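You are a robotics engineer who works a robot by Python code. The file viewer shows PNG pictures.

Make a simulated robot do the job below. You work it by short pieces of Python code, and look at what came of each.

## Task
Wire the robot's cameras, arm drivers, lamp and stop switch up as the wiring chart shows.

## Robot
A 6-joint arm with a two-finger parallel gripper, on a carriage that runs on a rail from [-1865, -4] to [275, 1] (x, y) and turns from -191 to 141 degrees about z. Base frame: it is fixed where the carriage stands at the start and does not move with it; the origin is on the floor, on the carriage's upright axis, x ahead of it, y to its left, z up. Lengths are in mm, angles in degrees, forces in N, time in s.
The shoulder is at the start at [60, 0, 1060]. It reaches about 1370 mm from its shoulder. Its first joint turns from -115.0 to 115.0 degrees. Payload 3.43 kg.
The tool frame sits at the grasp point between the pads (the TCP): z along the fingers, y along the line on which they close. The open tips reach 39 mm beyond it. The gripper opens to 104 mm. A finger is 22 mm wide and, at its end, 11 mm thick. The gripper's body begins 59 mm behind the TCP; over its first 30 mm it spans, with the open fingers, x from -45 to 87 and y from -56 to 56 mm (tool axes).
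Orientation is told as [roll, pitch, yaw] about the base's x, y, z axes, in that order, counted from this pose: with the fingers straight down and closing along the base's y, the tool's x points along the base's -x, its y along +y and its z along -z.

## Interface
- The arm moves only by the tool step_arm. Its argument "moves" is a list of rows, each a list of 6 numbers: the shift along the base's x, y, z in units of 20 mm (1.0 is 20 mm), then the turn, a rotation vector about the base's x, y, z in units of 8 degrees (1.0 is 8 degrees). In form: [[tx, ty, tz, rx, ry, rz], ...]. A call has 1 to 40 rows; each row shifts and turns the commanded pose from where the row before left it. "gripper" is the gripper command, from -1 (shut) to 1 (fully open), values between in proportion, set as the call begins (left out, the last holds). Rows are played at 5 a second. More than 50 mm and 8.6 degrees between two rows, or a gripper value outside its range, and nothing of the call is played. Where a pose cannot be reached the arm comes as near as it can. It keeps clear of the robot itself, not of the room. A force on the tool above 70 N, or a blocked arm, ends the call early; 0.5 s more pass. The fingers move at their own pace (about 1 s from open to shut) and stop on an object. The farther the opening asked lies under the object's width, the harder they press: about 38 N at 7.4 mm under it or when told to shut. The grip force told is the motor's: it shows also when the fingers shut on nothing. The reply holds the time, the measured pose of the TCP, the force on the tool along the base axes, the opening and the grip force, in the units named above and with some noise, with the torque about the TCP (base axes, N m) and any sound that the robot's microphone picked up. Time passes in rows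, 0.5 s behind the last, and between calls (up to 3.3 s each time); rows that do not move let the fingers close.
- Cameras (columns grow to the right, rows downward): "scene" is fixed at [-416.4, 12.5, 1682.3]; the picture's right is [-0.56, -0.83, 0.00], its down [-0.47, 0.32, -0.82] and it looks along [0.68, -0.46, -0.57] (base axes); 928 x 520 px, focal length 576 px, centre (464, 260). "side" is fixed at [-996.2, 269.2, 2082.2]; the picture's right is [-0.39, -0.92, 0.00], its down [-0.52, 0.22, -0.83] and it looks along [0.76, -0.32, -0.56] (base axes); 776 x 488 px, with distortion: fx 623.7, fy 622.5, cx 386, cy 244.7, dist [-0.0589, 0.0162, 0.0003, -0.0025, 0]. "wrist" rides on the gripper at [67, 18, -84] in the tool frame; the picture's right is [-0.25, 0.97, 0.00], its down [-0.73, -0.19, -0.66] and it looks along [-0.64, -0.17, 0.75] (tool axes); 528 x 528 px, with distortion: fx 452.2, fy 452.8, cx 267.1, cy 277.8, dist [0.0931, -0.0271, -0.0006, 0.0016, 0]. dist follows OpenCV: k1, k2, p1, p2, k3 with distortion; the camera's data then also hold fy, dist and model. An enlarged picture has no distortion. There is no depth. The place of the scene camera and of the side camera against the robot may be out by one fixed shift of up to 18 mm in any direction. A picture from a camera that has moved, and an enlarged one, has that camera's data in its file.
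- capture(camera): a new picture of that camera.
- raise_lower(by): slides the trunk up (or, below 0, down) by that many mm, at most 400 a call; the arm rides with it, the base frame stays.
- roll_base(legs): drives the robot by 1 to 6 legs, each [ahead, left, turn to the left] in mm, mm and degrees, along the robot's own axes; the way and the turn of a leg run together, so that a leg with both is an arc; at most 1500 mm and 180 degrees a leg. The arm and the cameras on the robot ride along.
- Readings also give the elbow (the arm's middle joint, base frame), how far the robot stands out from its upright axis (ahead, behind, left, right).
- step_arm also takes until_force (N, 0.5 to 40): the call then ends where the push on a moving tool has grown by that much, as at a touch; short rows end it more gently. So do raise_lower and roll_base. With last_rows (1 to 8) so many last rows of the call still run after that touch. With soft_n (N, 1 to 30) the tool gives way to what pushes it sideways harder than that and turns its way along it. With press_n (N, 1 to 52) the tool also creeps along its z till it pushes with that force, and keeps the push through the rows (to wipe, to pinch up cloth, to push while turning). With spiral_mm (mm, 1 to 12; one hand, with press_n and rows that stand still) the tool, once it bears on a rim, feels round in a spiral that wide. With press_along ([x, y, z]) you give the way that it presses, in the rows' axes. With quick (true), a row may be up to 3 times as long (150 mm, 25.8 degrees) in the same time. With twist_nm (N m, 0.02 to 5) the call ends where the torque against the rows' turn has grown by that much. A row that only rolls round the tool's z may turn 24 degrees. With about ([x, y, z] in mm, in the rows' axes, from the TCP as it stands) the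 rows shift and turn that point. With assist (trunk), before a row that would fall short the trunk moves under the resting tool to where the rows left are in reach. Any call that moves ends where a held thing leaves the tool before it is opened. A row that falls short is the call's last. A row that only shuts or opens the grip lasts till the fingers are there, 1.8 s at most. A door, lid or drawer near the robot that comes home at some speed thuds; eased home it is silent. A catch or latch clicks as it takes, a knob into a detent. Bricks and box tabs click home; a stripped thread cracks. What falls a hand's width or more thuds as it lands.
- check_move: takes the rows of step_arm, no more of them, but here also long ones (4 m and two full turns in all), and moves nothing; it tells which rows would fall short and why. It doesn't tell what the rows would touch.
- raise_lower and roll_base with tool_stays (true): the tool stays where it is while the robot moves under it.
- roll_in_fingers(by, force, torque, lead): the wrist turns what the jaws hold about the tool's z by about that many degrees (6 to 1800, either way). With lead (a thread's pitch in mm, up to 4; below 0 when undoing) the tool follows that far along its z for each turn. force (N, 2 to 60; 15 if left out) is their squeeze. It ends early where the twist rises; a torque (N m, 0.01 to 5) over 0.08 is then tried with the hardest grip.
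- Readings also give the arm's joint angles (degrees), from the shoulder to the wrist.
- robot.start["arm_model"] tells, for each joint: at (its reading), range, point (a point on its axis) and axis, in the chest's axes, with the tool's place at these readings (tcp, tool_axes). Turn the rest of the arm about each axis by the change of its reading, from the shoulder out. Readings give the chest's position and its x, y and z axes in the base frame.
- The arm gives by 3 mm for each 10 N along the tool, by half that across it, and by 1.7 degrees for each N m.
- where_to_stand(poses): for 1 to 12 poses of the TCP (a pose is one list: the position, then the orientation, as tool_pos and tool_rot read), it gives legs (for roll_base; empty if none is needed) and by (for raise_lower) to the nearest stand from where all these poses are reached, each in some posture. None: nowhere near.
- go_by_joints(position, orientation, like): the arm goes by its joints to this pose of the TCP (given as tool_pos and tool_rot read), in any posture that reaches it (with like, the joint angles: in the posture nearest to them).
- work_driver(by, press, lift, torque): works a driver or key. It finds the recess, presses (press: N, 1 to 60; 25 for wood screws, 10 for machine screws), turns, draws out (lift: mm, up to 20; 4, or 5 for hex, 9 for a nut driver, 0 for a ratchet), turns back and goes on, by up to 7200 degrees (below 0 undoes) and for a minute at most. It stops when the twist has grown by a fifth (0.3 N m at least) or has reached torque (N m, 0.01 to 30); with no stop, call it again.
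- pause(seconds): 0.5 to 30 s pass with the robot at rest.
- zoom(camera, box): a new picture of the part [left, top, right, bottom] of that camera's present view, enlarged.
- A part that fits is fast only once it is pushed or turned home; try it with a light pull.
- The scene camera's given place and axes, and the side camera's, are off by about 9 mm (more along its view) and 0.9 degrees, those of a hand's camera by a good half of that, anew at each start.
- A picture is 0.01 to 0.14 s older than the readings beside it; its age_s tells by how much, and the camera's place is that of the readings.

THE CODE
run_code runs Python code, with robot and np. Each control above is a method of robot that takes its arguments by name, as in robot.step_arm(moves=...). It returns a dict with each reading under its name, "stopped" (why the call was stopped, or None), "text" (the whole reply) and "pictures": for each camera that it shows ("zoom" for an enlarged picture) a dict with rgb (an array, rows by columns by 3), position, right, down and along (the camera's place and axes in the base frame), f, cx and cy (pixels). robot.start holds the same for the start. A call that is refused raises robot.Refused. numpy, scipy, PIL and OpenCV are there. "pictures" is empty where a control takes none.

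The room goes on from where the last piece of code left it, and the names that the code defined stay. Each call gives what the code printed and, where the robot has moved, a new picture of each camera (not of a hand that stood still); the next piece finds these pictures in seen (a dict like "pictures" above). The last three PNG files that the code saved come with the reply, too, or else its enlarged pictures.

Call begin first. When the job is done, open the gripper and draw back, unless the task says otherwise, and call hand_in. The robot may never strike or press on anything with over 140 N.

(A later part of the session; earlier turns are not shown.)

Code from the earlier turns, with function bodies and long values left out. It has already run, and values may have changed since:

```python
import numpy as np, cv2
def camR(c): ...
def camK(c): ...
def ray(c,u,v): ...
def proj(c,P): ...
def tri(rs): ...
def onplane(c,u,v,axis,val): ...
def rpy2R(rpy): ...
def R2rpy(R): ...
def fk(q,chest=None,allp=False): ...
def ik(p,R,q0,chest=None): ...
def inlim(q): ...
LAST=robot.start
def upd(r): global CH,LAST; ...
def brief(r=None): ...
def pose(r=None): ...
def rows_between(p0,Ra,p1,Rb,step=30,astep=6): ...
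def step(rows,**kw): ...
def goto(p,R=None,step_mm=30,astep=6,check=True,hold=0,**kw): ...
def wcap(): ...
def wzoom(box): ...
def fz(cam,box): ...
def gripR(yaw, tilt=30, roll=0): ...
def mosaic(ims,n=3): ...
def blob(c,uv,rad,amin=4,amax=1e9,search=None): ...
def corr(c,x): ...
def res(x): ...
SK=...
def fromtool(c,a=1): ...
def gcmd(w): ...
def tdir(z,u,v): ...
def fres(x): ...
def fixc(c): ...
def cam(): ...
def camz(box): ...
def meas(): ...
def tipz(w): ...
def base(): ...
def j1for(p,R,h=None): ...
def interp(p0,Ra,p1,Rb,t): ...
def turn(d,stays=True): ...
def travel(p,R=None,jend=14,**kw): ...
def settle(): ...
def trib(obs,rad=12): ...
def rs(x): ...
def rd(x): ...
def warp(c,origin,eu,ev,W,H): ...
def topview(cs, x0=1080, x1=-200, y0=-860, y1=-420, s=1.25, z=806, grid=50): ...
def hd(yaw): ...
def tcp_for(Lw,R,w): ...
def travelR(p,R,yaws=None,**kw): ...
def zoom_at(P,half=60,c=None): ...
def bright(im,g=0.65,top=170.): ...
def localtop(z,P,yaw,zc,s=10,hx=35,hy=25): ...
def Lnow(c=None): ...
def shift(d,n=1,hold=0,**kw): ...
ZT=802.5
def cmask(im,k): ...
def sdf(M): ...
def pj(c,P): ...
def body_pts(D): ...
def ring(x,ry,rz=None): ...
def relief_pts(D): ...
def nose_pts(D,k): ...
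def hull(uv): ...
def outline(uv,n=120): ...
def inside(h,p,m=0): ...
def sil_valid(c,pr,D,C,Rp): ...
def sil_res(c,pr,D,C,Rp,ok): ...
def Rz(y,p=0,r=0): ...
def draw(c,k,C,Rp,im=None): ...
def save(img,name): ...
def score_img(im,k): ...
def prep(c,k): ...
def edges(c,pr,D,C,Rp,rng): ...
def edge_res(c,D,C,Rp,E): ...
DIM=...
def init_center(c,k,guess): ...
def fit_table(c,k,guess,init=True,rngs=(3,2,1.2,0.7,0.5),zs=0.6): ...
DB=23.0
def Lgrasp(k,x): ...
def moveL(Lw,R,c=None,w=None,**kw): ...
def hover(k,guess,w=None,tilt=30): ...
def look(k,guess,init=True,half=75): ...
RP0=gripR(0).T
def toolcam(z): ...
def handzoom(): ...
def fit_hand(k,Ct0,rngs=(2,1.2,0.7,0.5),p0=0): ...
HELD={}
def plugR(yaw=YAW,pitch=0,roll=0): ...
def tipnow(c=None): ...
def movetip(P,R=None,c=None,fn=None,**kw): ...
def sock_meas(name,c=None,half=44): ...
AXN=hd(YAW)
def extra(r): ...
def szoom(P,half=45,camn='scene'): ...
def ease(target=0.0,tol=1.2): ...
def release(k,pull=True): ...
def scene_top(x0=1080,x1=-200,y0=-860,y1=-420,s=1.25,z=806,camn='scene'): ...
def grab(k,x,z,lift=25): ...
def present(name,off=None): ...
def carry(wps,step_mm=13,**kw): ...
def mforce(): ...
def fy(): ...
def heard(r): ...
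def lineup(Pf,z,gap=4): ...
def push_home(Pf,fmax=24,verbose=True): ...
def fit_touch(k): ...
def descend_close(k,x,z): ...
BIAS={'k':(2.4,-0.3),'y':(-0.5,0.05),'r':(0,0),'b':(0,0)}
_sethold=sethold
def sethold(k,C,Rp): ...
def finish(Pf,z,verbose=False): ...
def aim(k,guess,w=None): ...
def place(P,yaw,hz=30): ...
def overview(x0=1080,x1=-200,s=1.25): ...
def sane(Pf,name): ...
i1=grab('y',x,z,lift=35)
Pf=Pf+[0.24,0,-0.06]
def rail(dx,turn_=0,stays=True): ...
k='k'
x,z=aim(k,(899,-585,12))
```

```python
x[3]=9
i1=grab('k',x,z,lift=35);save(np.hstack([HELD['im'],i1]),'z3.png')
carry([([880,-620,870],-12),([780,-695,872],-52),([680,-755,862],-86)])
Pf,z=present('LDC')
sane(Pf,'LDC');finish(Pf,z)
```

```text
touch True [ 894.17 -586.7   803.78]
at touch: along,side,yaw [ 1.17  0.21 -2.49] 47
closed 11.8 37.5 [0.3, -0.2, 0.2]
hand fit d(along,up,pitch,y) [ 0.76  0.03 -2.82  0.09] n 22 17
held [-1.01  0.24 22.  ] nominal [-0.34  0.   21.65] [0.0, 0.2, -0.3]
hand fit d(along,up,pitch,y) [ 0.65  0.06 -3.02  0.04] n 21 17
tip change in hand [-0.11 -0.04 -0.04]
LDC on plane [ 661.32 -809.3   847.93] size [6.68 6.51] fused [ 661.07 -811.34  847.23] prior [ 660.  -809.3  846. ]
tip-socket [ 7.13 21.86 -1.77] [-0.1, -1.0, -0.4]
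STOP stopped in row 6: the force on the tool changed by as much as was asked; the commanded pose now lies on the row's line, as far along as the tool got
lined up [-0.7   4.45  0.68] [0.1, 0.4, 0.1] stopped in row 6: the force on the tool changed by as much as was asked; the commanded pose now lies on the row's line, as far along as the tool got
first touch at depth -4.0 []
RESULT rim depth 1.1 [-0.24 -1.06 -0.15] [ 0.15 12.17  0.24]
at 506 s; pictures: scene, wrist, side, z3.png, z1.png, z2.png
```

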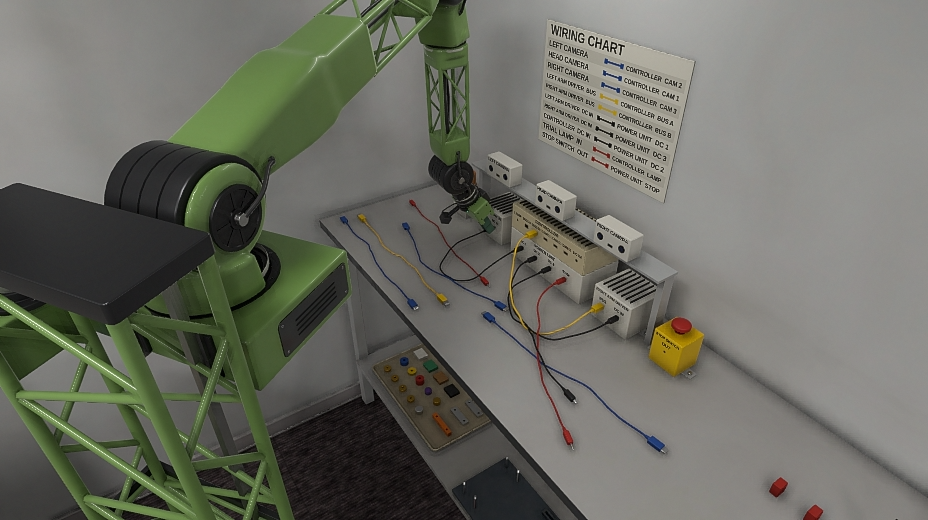

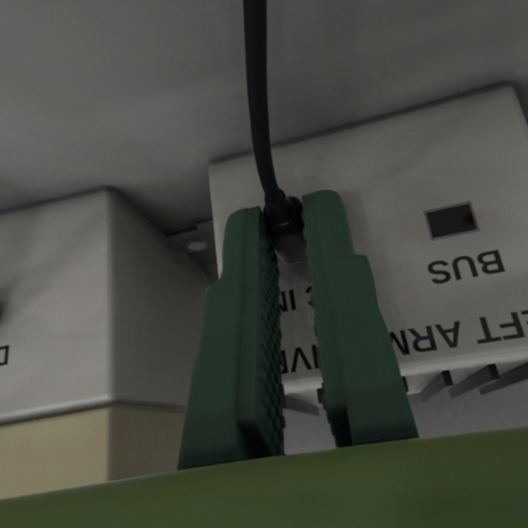

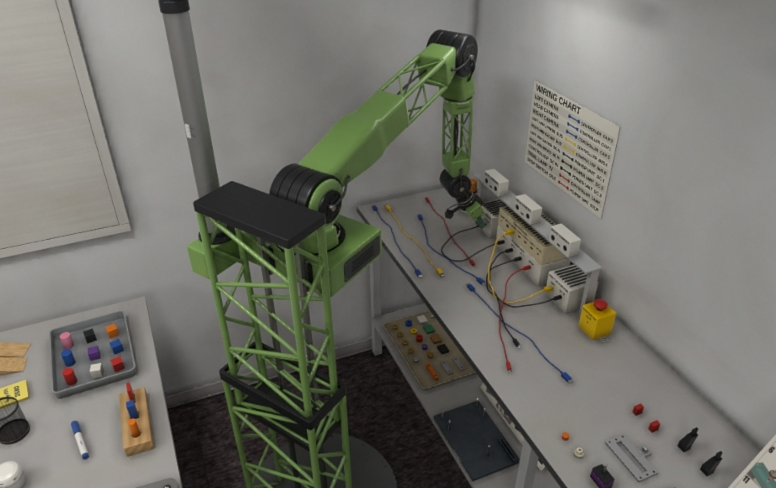

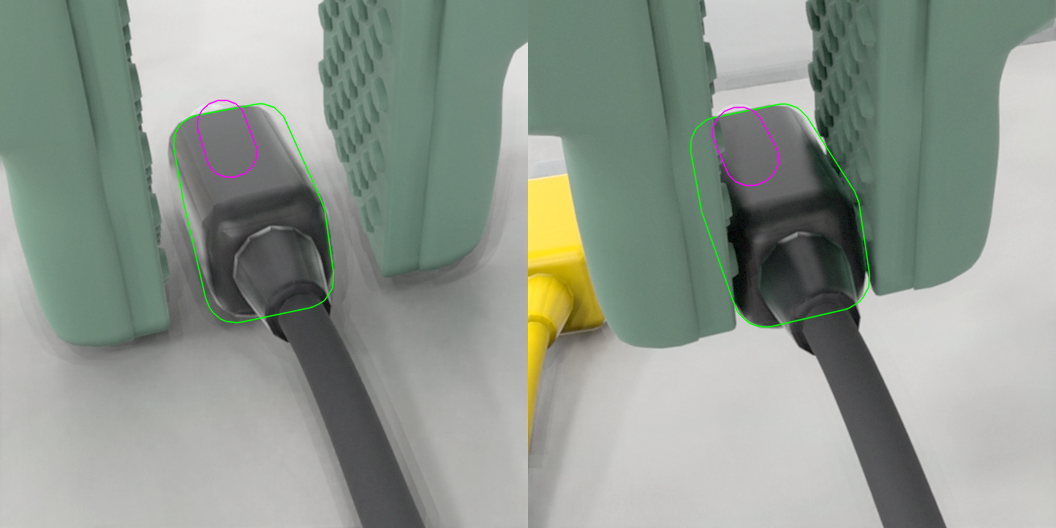

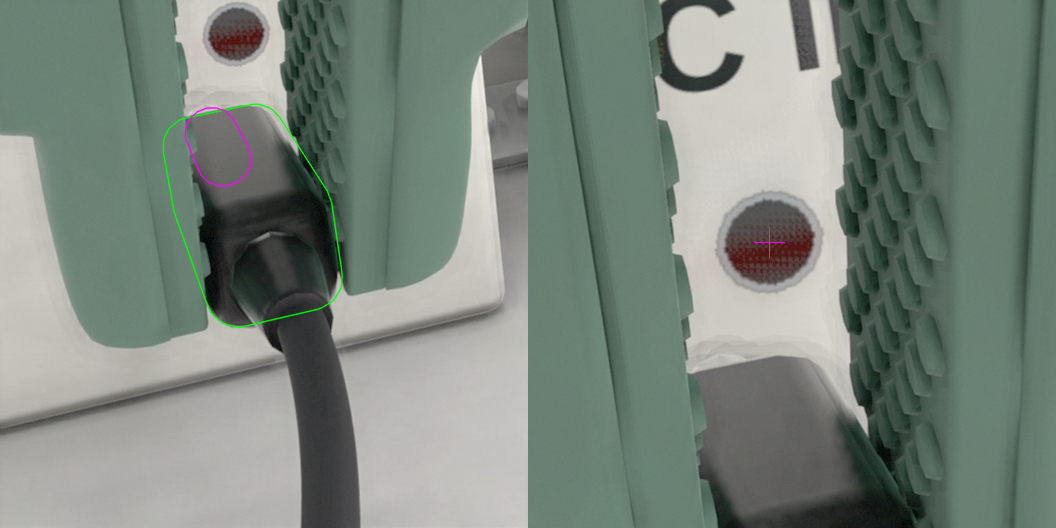

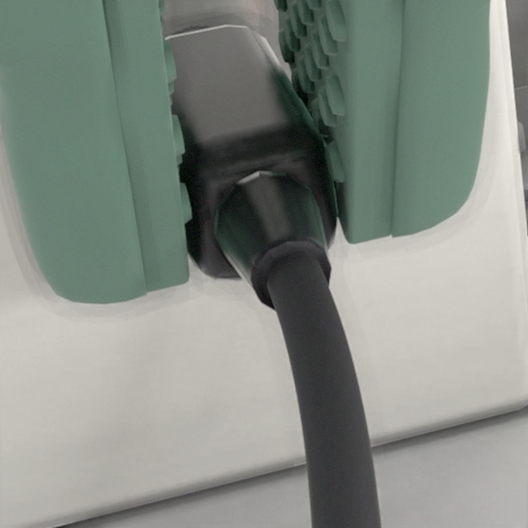

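```python
def push_more(Pf,fmax=24,verbose=True,snap=False,d0=None):
    N=DIM[HELD['k']]['N']
    for i in range(40):
        F=mforce();lat=F-AXN*(F@AXN);lat=np.where(np.abs(lat)>1.5,lat*0.1,0)
        r=shift(AXN*1.0+np.clip(lat,-.5,.5),1,2);e=tipnow()-Pf;d=e@AXN;snap|=bool(heard(r));f=fy()
        if verbose: print(' ',i,'d %.1f'%d,'x %.1f z %.1f'%(e[0],e[2]),mforce().round(1),heard(r) or '')
        if d0 is not None and d<2.6 and d-d0<2.2 and f>11: return 'rim'
        if snap and f>17: return 'home'
        if f>fmax: return 'stuck at %.1f snap %s'%(d,snap)
    return 'too many'
def push_home(Pf,fmax=24,verbose=True):
    r=shift(AXN*15,15,until_force=3.5);d=(tipnow()-Pf)@AXN;print('first touch at depth',round(d,1),heard(r))
    return push_more(Pf,fmax,verbose,bool(heard(r)),d)
def lineup(Pf,z,gap=7):
    movetip(Pf-AXN*gap,c=z,hold=2,step_mm=6,until_force=4)
    print('lined up',tipnow()-Pf,LAST['ft_force'],LAST['stopped'])
Pf=Pf+[0,4.5,0.5];s=push_more(Pf);print(s)
if s=='home':
    release('k');save(bright(szoom(Pf,30)['rgb'],0.8,200),'z2.png')
    travel([760,-640,1080],gripR(-70),gripper=gcmd(24));save(scene_top(1080,250,s=1.9),'z1.png')
```

```text
0 d 7.8 x -0.6 z -0.5 [ 1.5  8.9 -0.2] ['heard: snap']
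  1 d 9.1 x -1.9 z 0.0 [ 1.9  8.9 -0.3] 
  2 d 8.4 x 0.8 z 0.3 [-0.2 12.5 -0.1] 
  3 d 8.5 x 0.8 z 0.3 [-0.6 13.7 -0.1] 
  4 d 9.9 x -0.1 z -0.4 [-1.8 17.8 -0.2] 
home
pull test -3.5 N, moved 0.4 ['mean force: [-0.35, -3.47, 0.31]']
open 17.5 [0.0, -0.3, -0.1]
back [-0.4, 0.9, -0.8] []
at 521 s; pictures: scene, wrist, side, z2.png, z1.png
```

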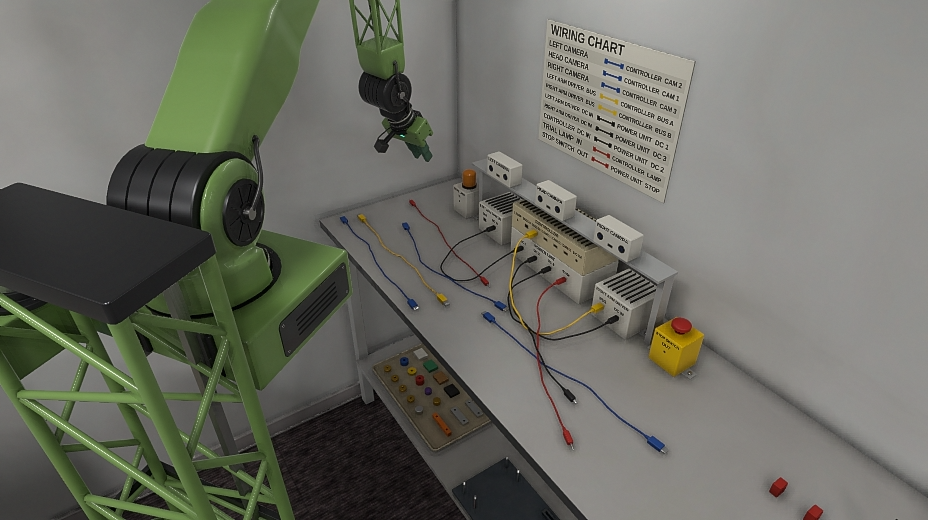

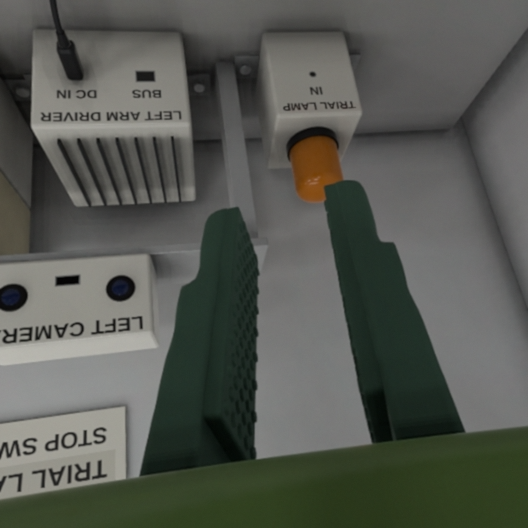

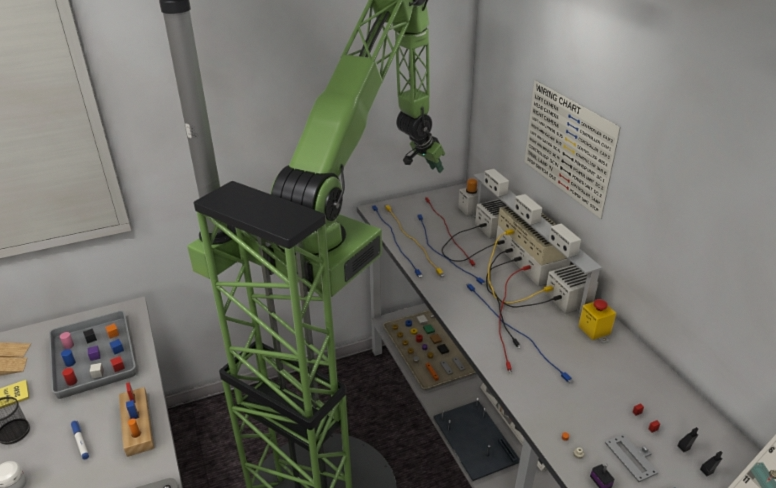

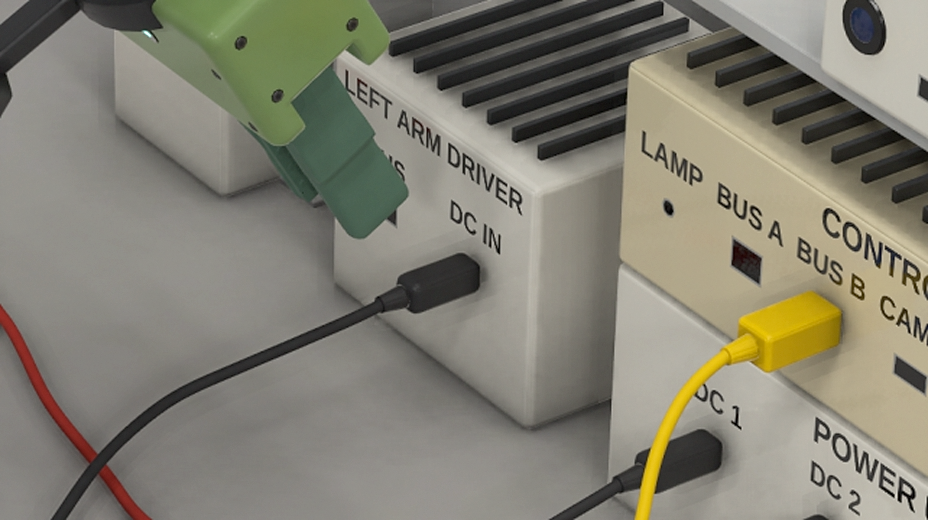

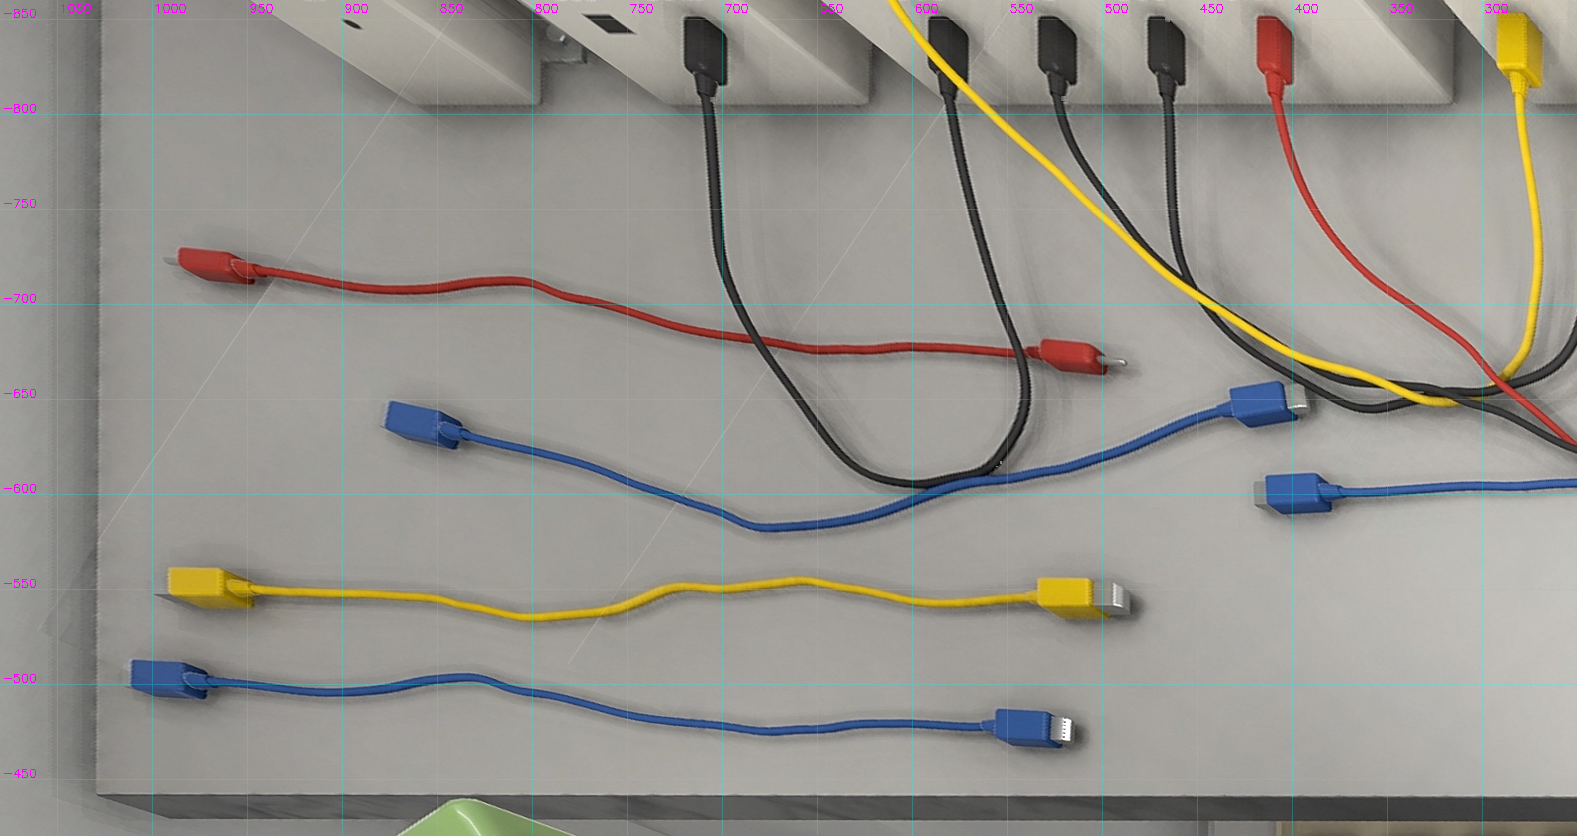

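```python
travel([640,-640,960],gripR(-130));travel([560,-665,930],gripR(175))
k='r';hover(k,(515,-671,175));x,sc,i1,z=look(k,(515,-671,175),half=110);save(i1,'z1.png')
save(bright(szoom([525,-670,810],20)['rgb'],0.8,200),'z2.png')
```

```text
fit [ 519.1  -671.52  808.5   171.09] 40
at 528 s; pictures: scene, wrist, side, z1.png, z2.png
```

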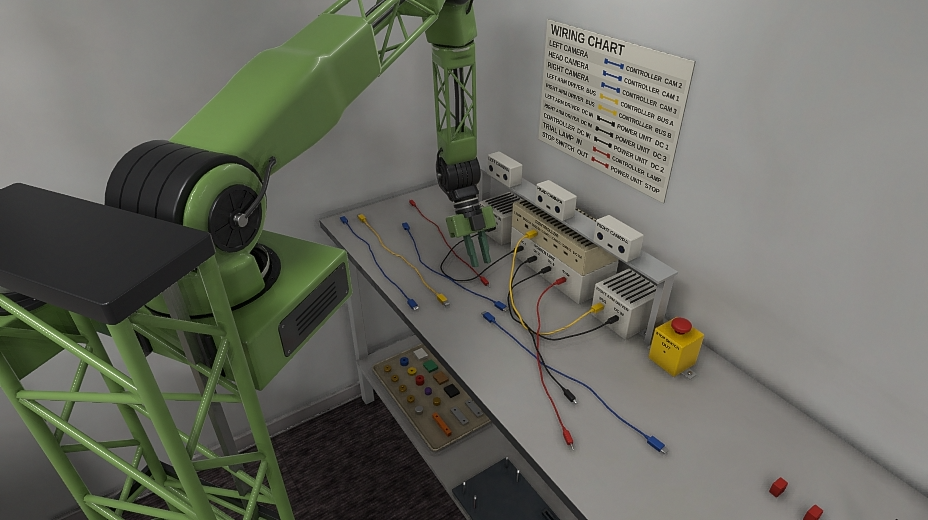

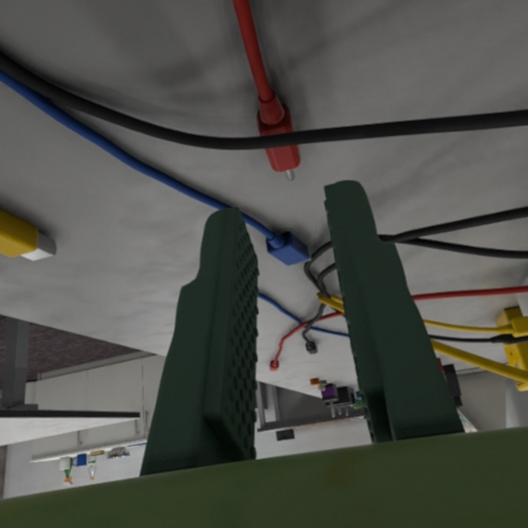

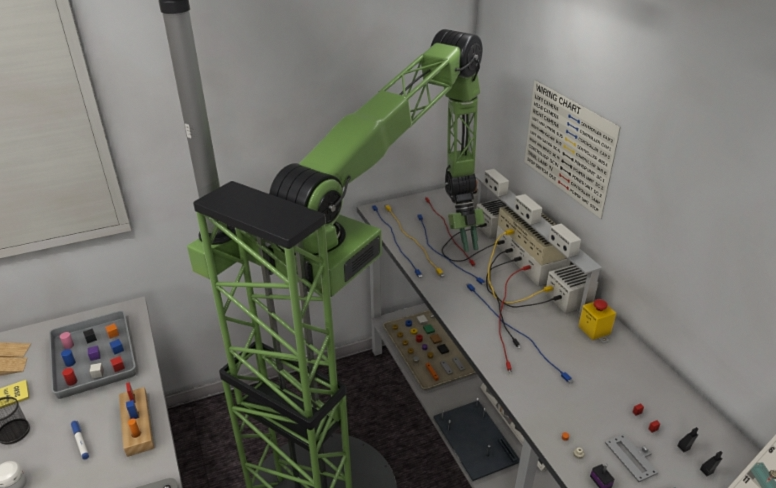

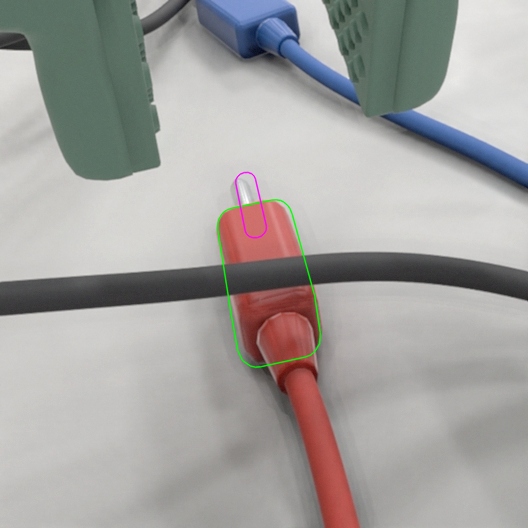

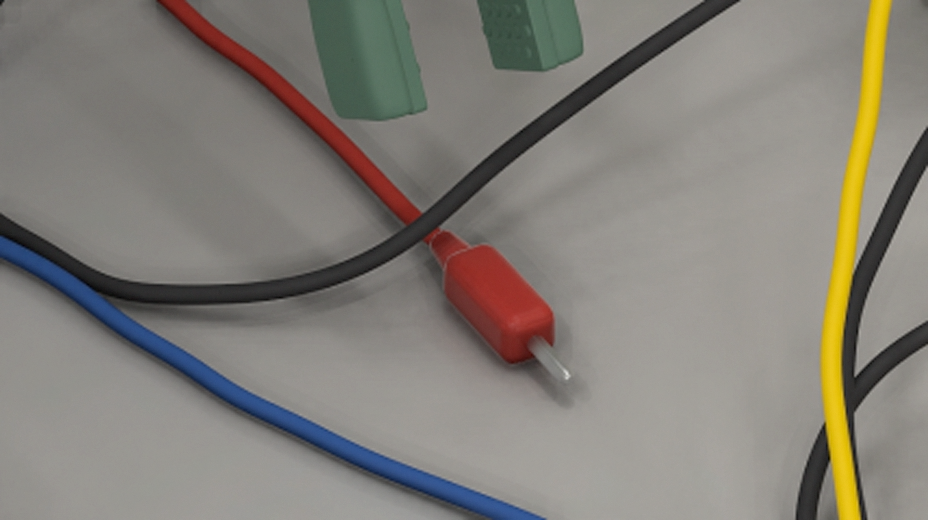

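```python
x[3]=174;R=gripR(x[3]);a=hd(x[3]);Lg=Lgrasp('r',x)
moveL(Lg+a*21+[0,0,40],R,c=z,hold=1)
moveL(Lg+a*21+[0,0,5],R,step_mm=6,hold=1,until_force=3,gripper=gcmd(20));brief()
moveL(Lg+[0,0,5],R,step_mm=4,hold=2,until_force=3);brief()
hz=camz([180,90,400,310]);save(bright(hz['rgb'])[::-1,::-1],'z1.png')
save(bright(szoom([525,-670,810],20)['rgb'],0.8,200),'z2.png')
```

```text
t 530.8 pos [511.4, -672.7, 830.3] rot [0.2, -30.5, 173.9] F [0.8, 0.0, -0.6] T [0.01, 0.05, 0.0] w 19.7 g 0.0 q [4.2, 74.6, 0.0, 104.9, 126.1, -30.8, -0.6] base [229.2, -1.9, -56.6] stop None
t 532.4 pos [531.3, -672.4, 831.7] rot [0.3, -30.1, 173.6] F [-0.2, -0.2, -0.6] T [0.0, -0.04, -0.03] w 19.7 g 0.2 q [3.0, 74.6, 0.0, 103.9, 128.4, -31.0, -1.9] base [229.2, -1.9, -56.6] stop None
at 532 s; pictures: scene, wrist, side, z1.png, z2.png
```

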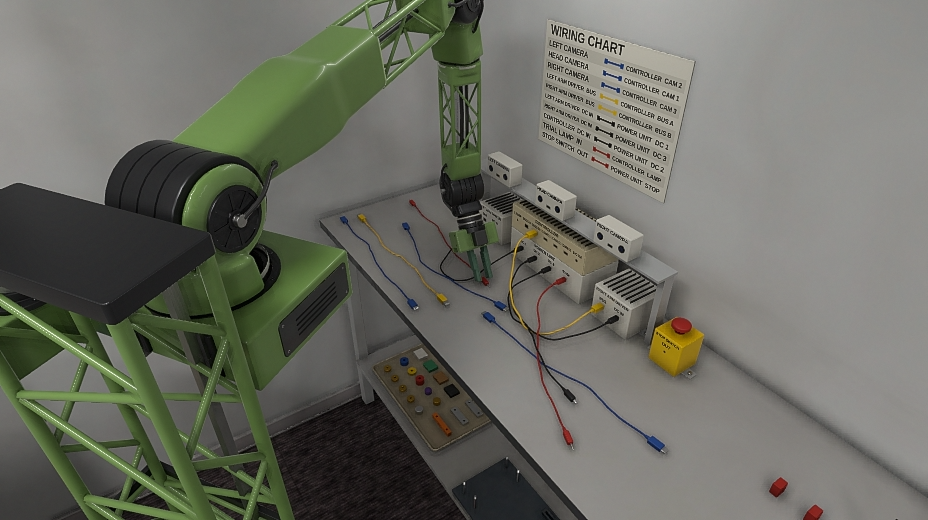

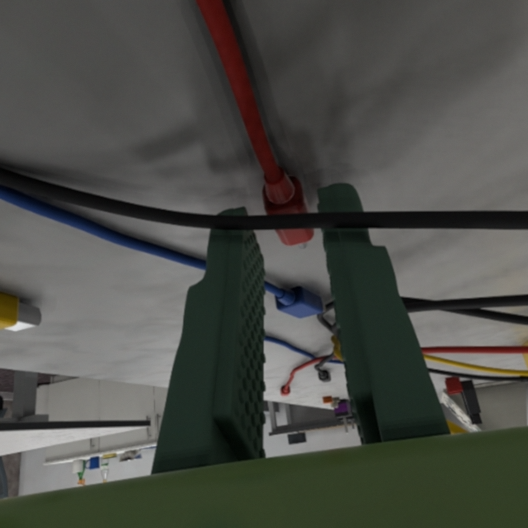

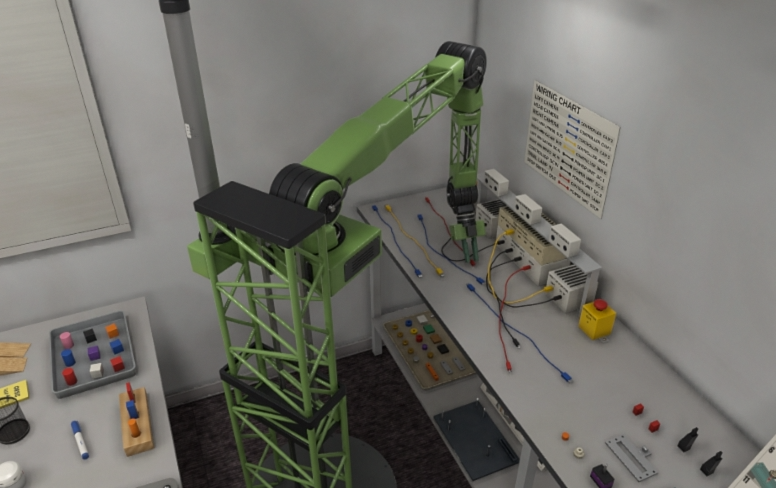

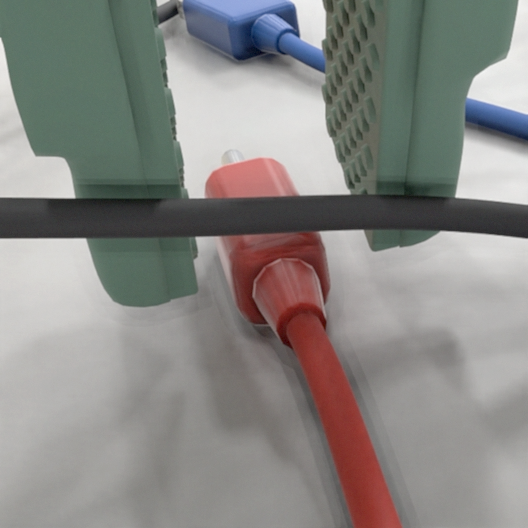

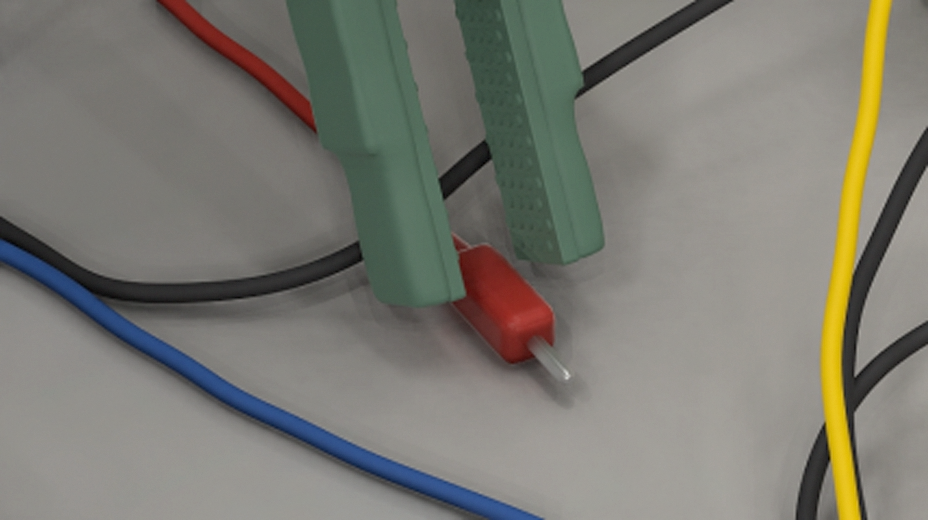

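```python
def touch_close(k,yaw):
    r=shift([0,0,-11],11,until_force=2);Lt=Lnow();print('touch',r['stopped'] is not None,Lt)
    if abs(Lt[2]-ZT)>2.6: raise RuntimeError('touch at odd height')
    e,sc,im=fit_touch(k);HELD['im']=im;print('at touch',e[:3],sc)
    shift([0,0,-0.9],1,1);step([[0]*6]*3,gripper=-1);w=LAST['grip_width'];print('closed',w,LAST['ft_force'])
    if abs(w-DIM[k]['W'])>1.8: raise RuntimeError('odd width')
    Cn=np.array([11,0,tipz(w)])+RP0@np.array([DB-DIM[k]['L']/2,0,DIM[k]['H']/2-0.2]);HELD['Cn']=Cn;_sethold(k,Cn,RP0)
touch_close('r',174)
shift(a*22+[0,0,5],4,1)
C,Rp,i1=fit_hand('r',HELD['Cn'],rngs=(2.5,1.5,1,0.7,0.5));sethold('r',C,Rp);save(np.hstack([HELD['im'],i1]),'z3.png')
carry([([468,-630,826],168),([470,-570,836],160),([490,-520,850],152)])
save(bright(szoom([600,-610,810],55)['rgb'],0.8,200),'z2.png')
```

```text
touch True [ 528.52 -671.29  802.4 ]
at touch [ 1.52  1.31 -3.09] 37
closed 12.1 [-0.5, 0.3, 4.4]
hand fit d(along,up,pitch,y) [ 2.57 -0.08 -5.48  0.51] n 47 42
at 541 s; pictures: scene, wrist, side, z3.png, z2.png
```

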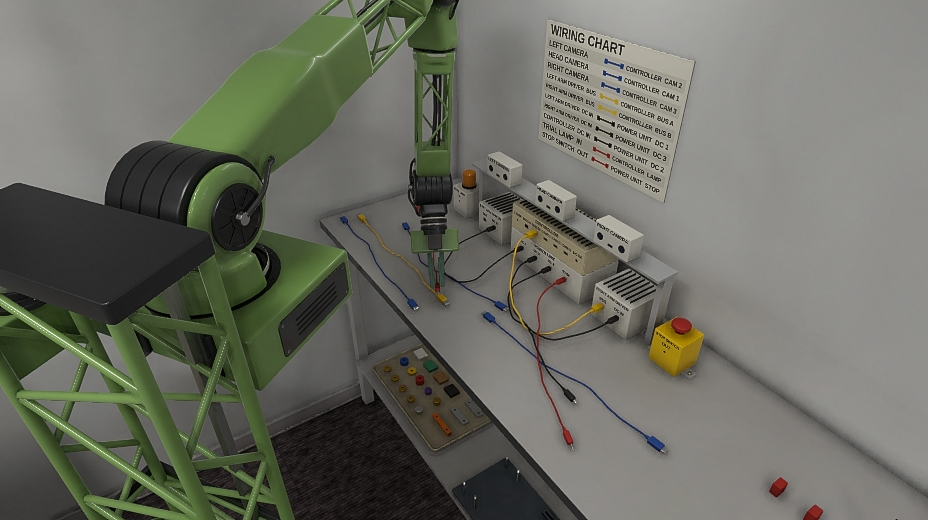

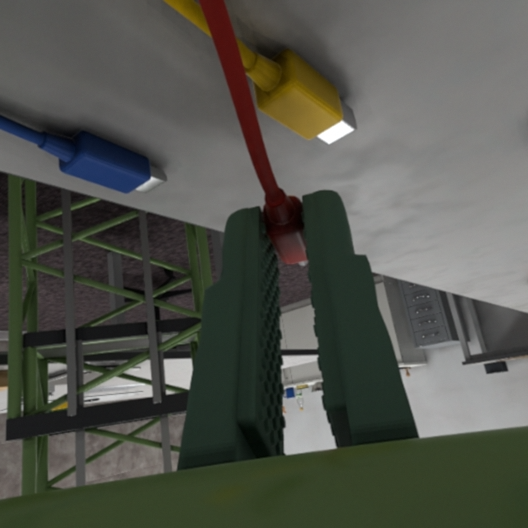

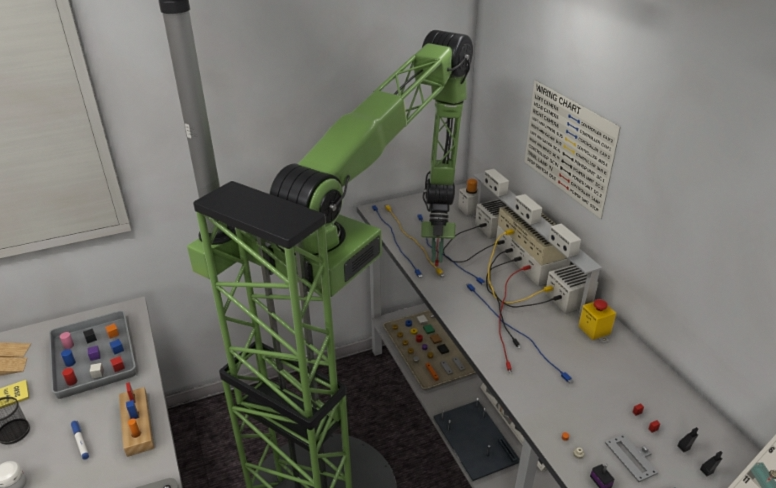

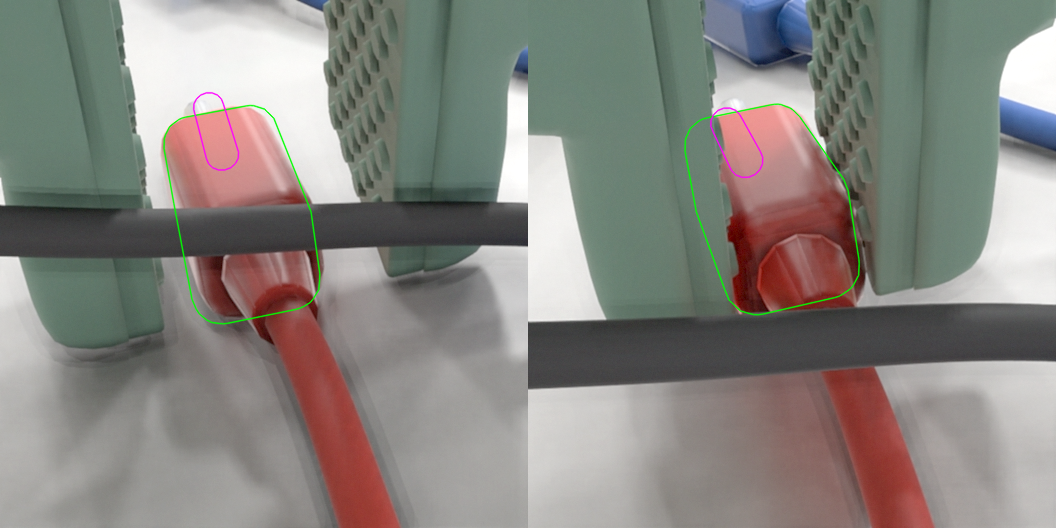

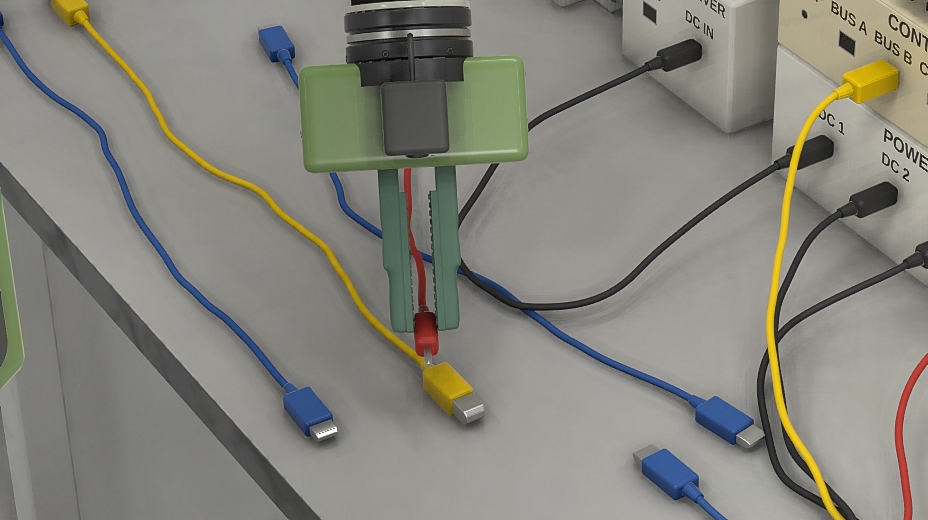

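```python
C,Rp,i1=fit_hand('r',HELD['Cn'],rngs=(2.5,1.5,1,0.7,0.5));sethold('r',C,Rp)
SIZE={'k':(6.52,6.43),'r':(4.47,4.32),'y':(12.95,8.98),'b':None}
def present(name,off=None,gap=None):
    k=HELD['k'];off=off if off is not None else 7;gap=gap or (20 if k in 'kr' else 25)
    movetip(SK[name]+[off,gap,0],fn=travel,hold=2,jend=14,step_mm=15)
    old=HELD['tip'].copy();p0=np.degrees(np.arcsin((RP0.T@HELD['R'])[2,0]))-BIAS[k][0]
    C,Rp,i2=fit_hand(k,HELD['Cn'],p0=p0);sethold(k,C,Rp);print('tip change in hand',RP0.T@(HELD['tip']-old))
    Pf,z,i3=sock_meas(name,half=50);print('tip-socket',tipnow(z)-Pf,LAST['ft_force']);save(np.hstack([i2,i3]),'z1.png');return Pf,z
carry([([520,-540,920],165),([545,-640,935],-150),([570,-755,925],-95)])
Pf,z=present('CLAMP');sane(Pf,'CLAMP')
save(bright(szoom([700,-680,830],70)['rgb'],0.8,200),'z2.png')
```

```text
hand fit d(along,up,pitch,y) [ 1.34 -0.06 -2.82  0.6 ] n 39 29
hand fit d(along,up,pitch,y) [ 1.15 -0.07 -2.91  0.5 ] n 36 29
tip change in hand [-0.2  -0.1  -0.05]
CLAMP on plane [ 565.82 -808.6   917.99] size [4.51 4.34] fused [ 565.65 -810.05  917.52] prior [ 565.  -808.6  916.6]
tip-socket [ 6.51 20.46 -0.24] [1.0, 0.2, -0.1]
at 550 s; pictures: scene, wrist, side, z1.png, z2.png
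```

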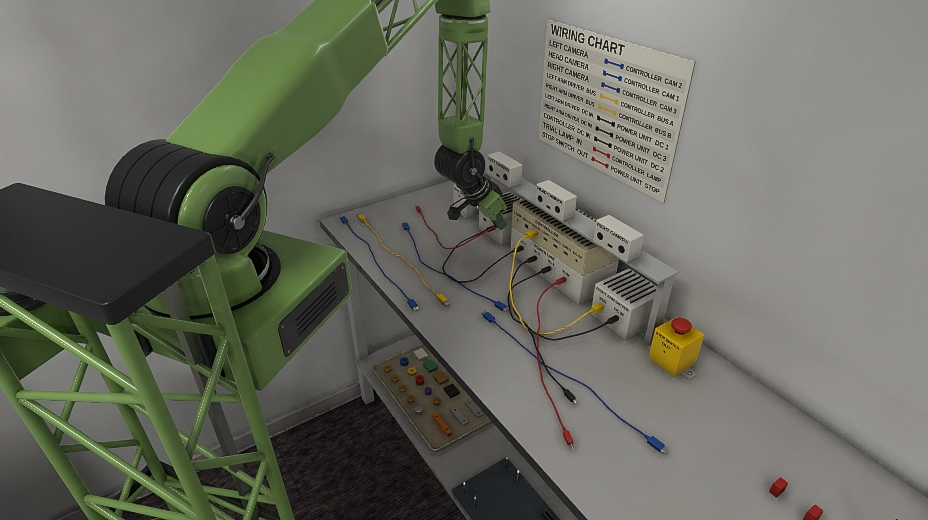

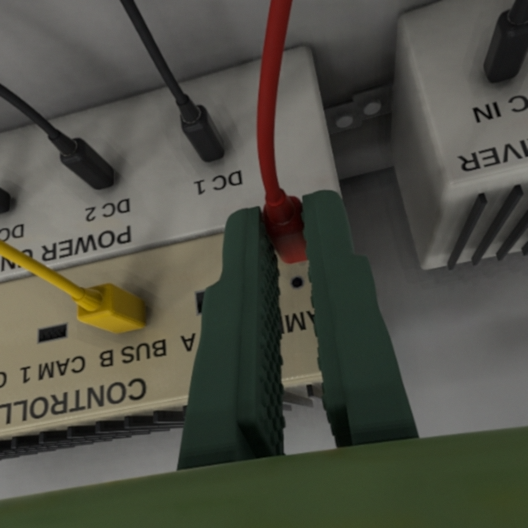

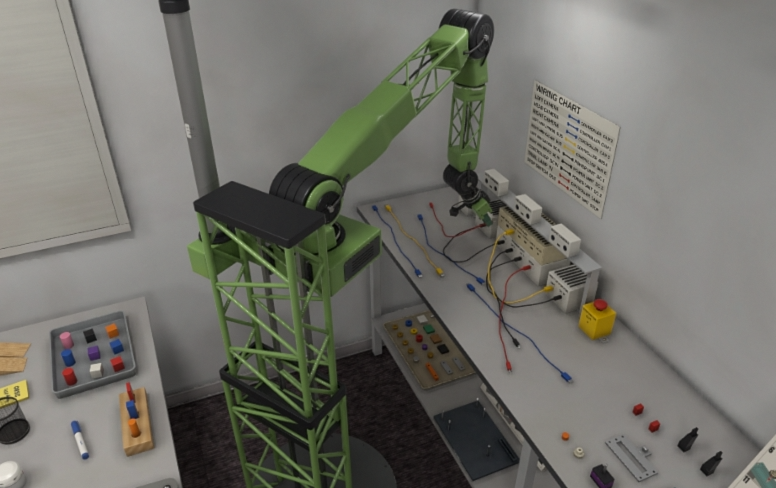

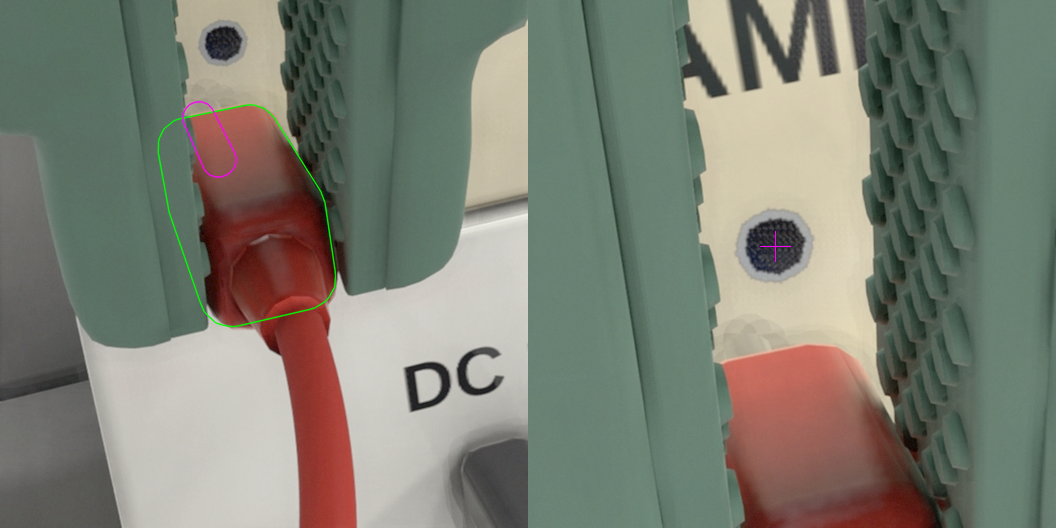

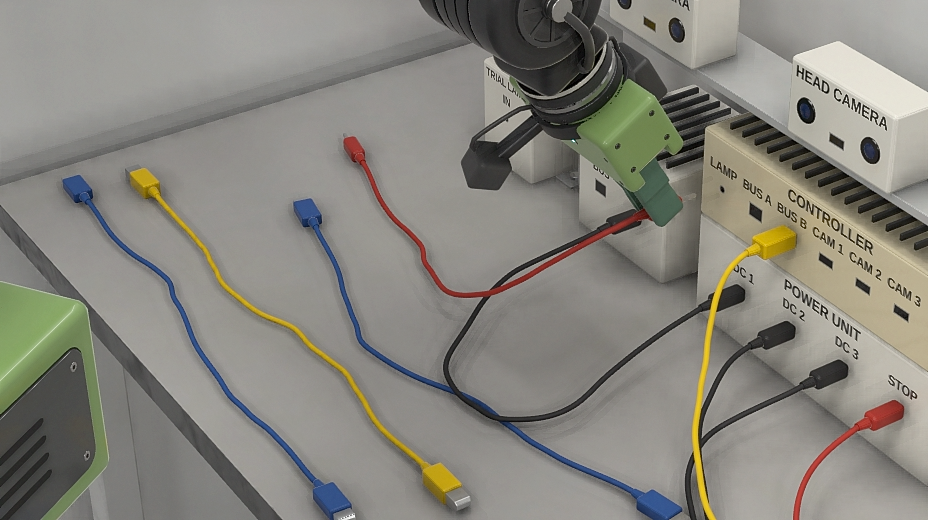

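```python
def sethold(k,C,Rp):
    C=np.array(C);C[1]=0.15;_sethold(k,C+RP0@[0,0,BIAS[k][1]],Rp@Rz(0,BIAS[k][0]))
HELD['C'][1]=0.15;_sethold('r',HELD['C'],HELD['R'])
for n_,P in SK.items():
    P[2]=min((847.6,917.5,1007.5),key=lambda h:abs(h-P[2]));P[1]=-807.6
def sock_meas(name,c=None,half=44):
    P=SK[name];k=HELD['k'];z=zoom_at(P,half,c);sc=z['f']/((P-z['position'])@z['along']);uv=proj(z,P)
    g=cv2.GaussianBlur(z['rgb'],(0,0),1).astype(float);m=g.max(2);G=cv2.morphologyEx(cmask(z['rgb'],'g').astype(np.uint8),cv2.MORPH_OPEN,np.ones((9,9)))>0
    # keep only finger blobs that reach the picture's border
    nn,lab,st,cen=cv2.connectedComponentsWithStats(G.astype(np.uint8));G=np.isin(lab,[i for i in range(1,nn) if st[i,4]>25000])
    bg=np.percentile(m[~G],65);M=((m<0.5*bg)&~G).astype(np.uint8);M=cv2.morphologyEx(M,cv2.MORPH_CLOSE,np.ones((5,5)));n=int(sc*2)|1
    M=cv2.morphologyEx(M,cv2.MORPH_OPEN,cv2.getStructuringElement(cv2.MORPH_ELLIPSE,(n,n)))
    nn,lab,st,cen=cv2.connectedComponentsWithStats(M)
    i=1+int(np.argmin(np.linalg.norm(cen[1:]-uv,axis=1)));vv,uu=np.nonzero(lab==i);hu=hull(np.c_[uu,vv].astype(float))
    Q=np.array([onplane(z,u,v,1,P[1]) for u,v in hu]);size=(Q.max(0)-Q.min(0))[[0,2]];Pm=(Q.max(0)+Q.min(0))/2
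    o=z['position'];D=np.linalg.norm(Pm-o);d=(Pm-o)/D
    w=np.array([0,1/2.2,1/1.4])**2;num=((P-Pm)*d*w).sum();den=(d*d*w).sum();ts=None
    if SIZE.get(k):
        rat=size/np.array(SIZE[k])
        if np.all(np.abs(rat-1)<0.035): ts=D*(1/rat.mean()-1);num+=ts/1.6**2;den+=1/1.6**2
        else: print('  size off',rat)
    Pf=Pm+d*num/den
    im=bright(z['rgb']).copy();cv2.drawMarker(im,tuple(int(round(a)) for a in proj(z,Pm)),(255,0,255),0,30,1);cv2.polylines(im,[hu.astype(np.int32)],True,(0,255,0),1)
    print(name,'on plane',Pm,'size',size,'size depth',None if ts is None else round(ts,1),'fused',Pf)
    return Pf,z,im[::-1,::-1]
Pf,z,i3=sock_meas('CLAMP',half=50);sane(Pf,'CLAMP')
if finish(Pf,z):
    travel([760,-640,1080],gripR(-70),gripper=gcmd(24));save(scene_top(1080,250,s=1.9),'z1.png')
```

```text
CLAMP on plane [ 565.93 -807.6   918.34] size [4.49 4.3 ] size depth 0.1 fused [ 565.91 -807.84  918.26]
lined up [-0.14  7.48 -0.12] [-0.8, 0.1, -0.4] None
first touch at depth 4.5 []
RESULT home depth 14.5 [ -0.11 -14.49  -1.19] [ 0.56 17.97 -0.75]
pull test -2.8 N, moved 0.7 ['mean force: [-1.95, -2.8, -0.18]']
open 17.8 [0.1, 0.0, 0.0]
back [1.0, 0.1, 0.3] []
at 577 s; pictures: scene, wrist, side, z2.png, z1.png
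```

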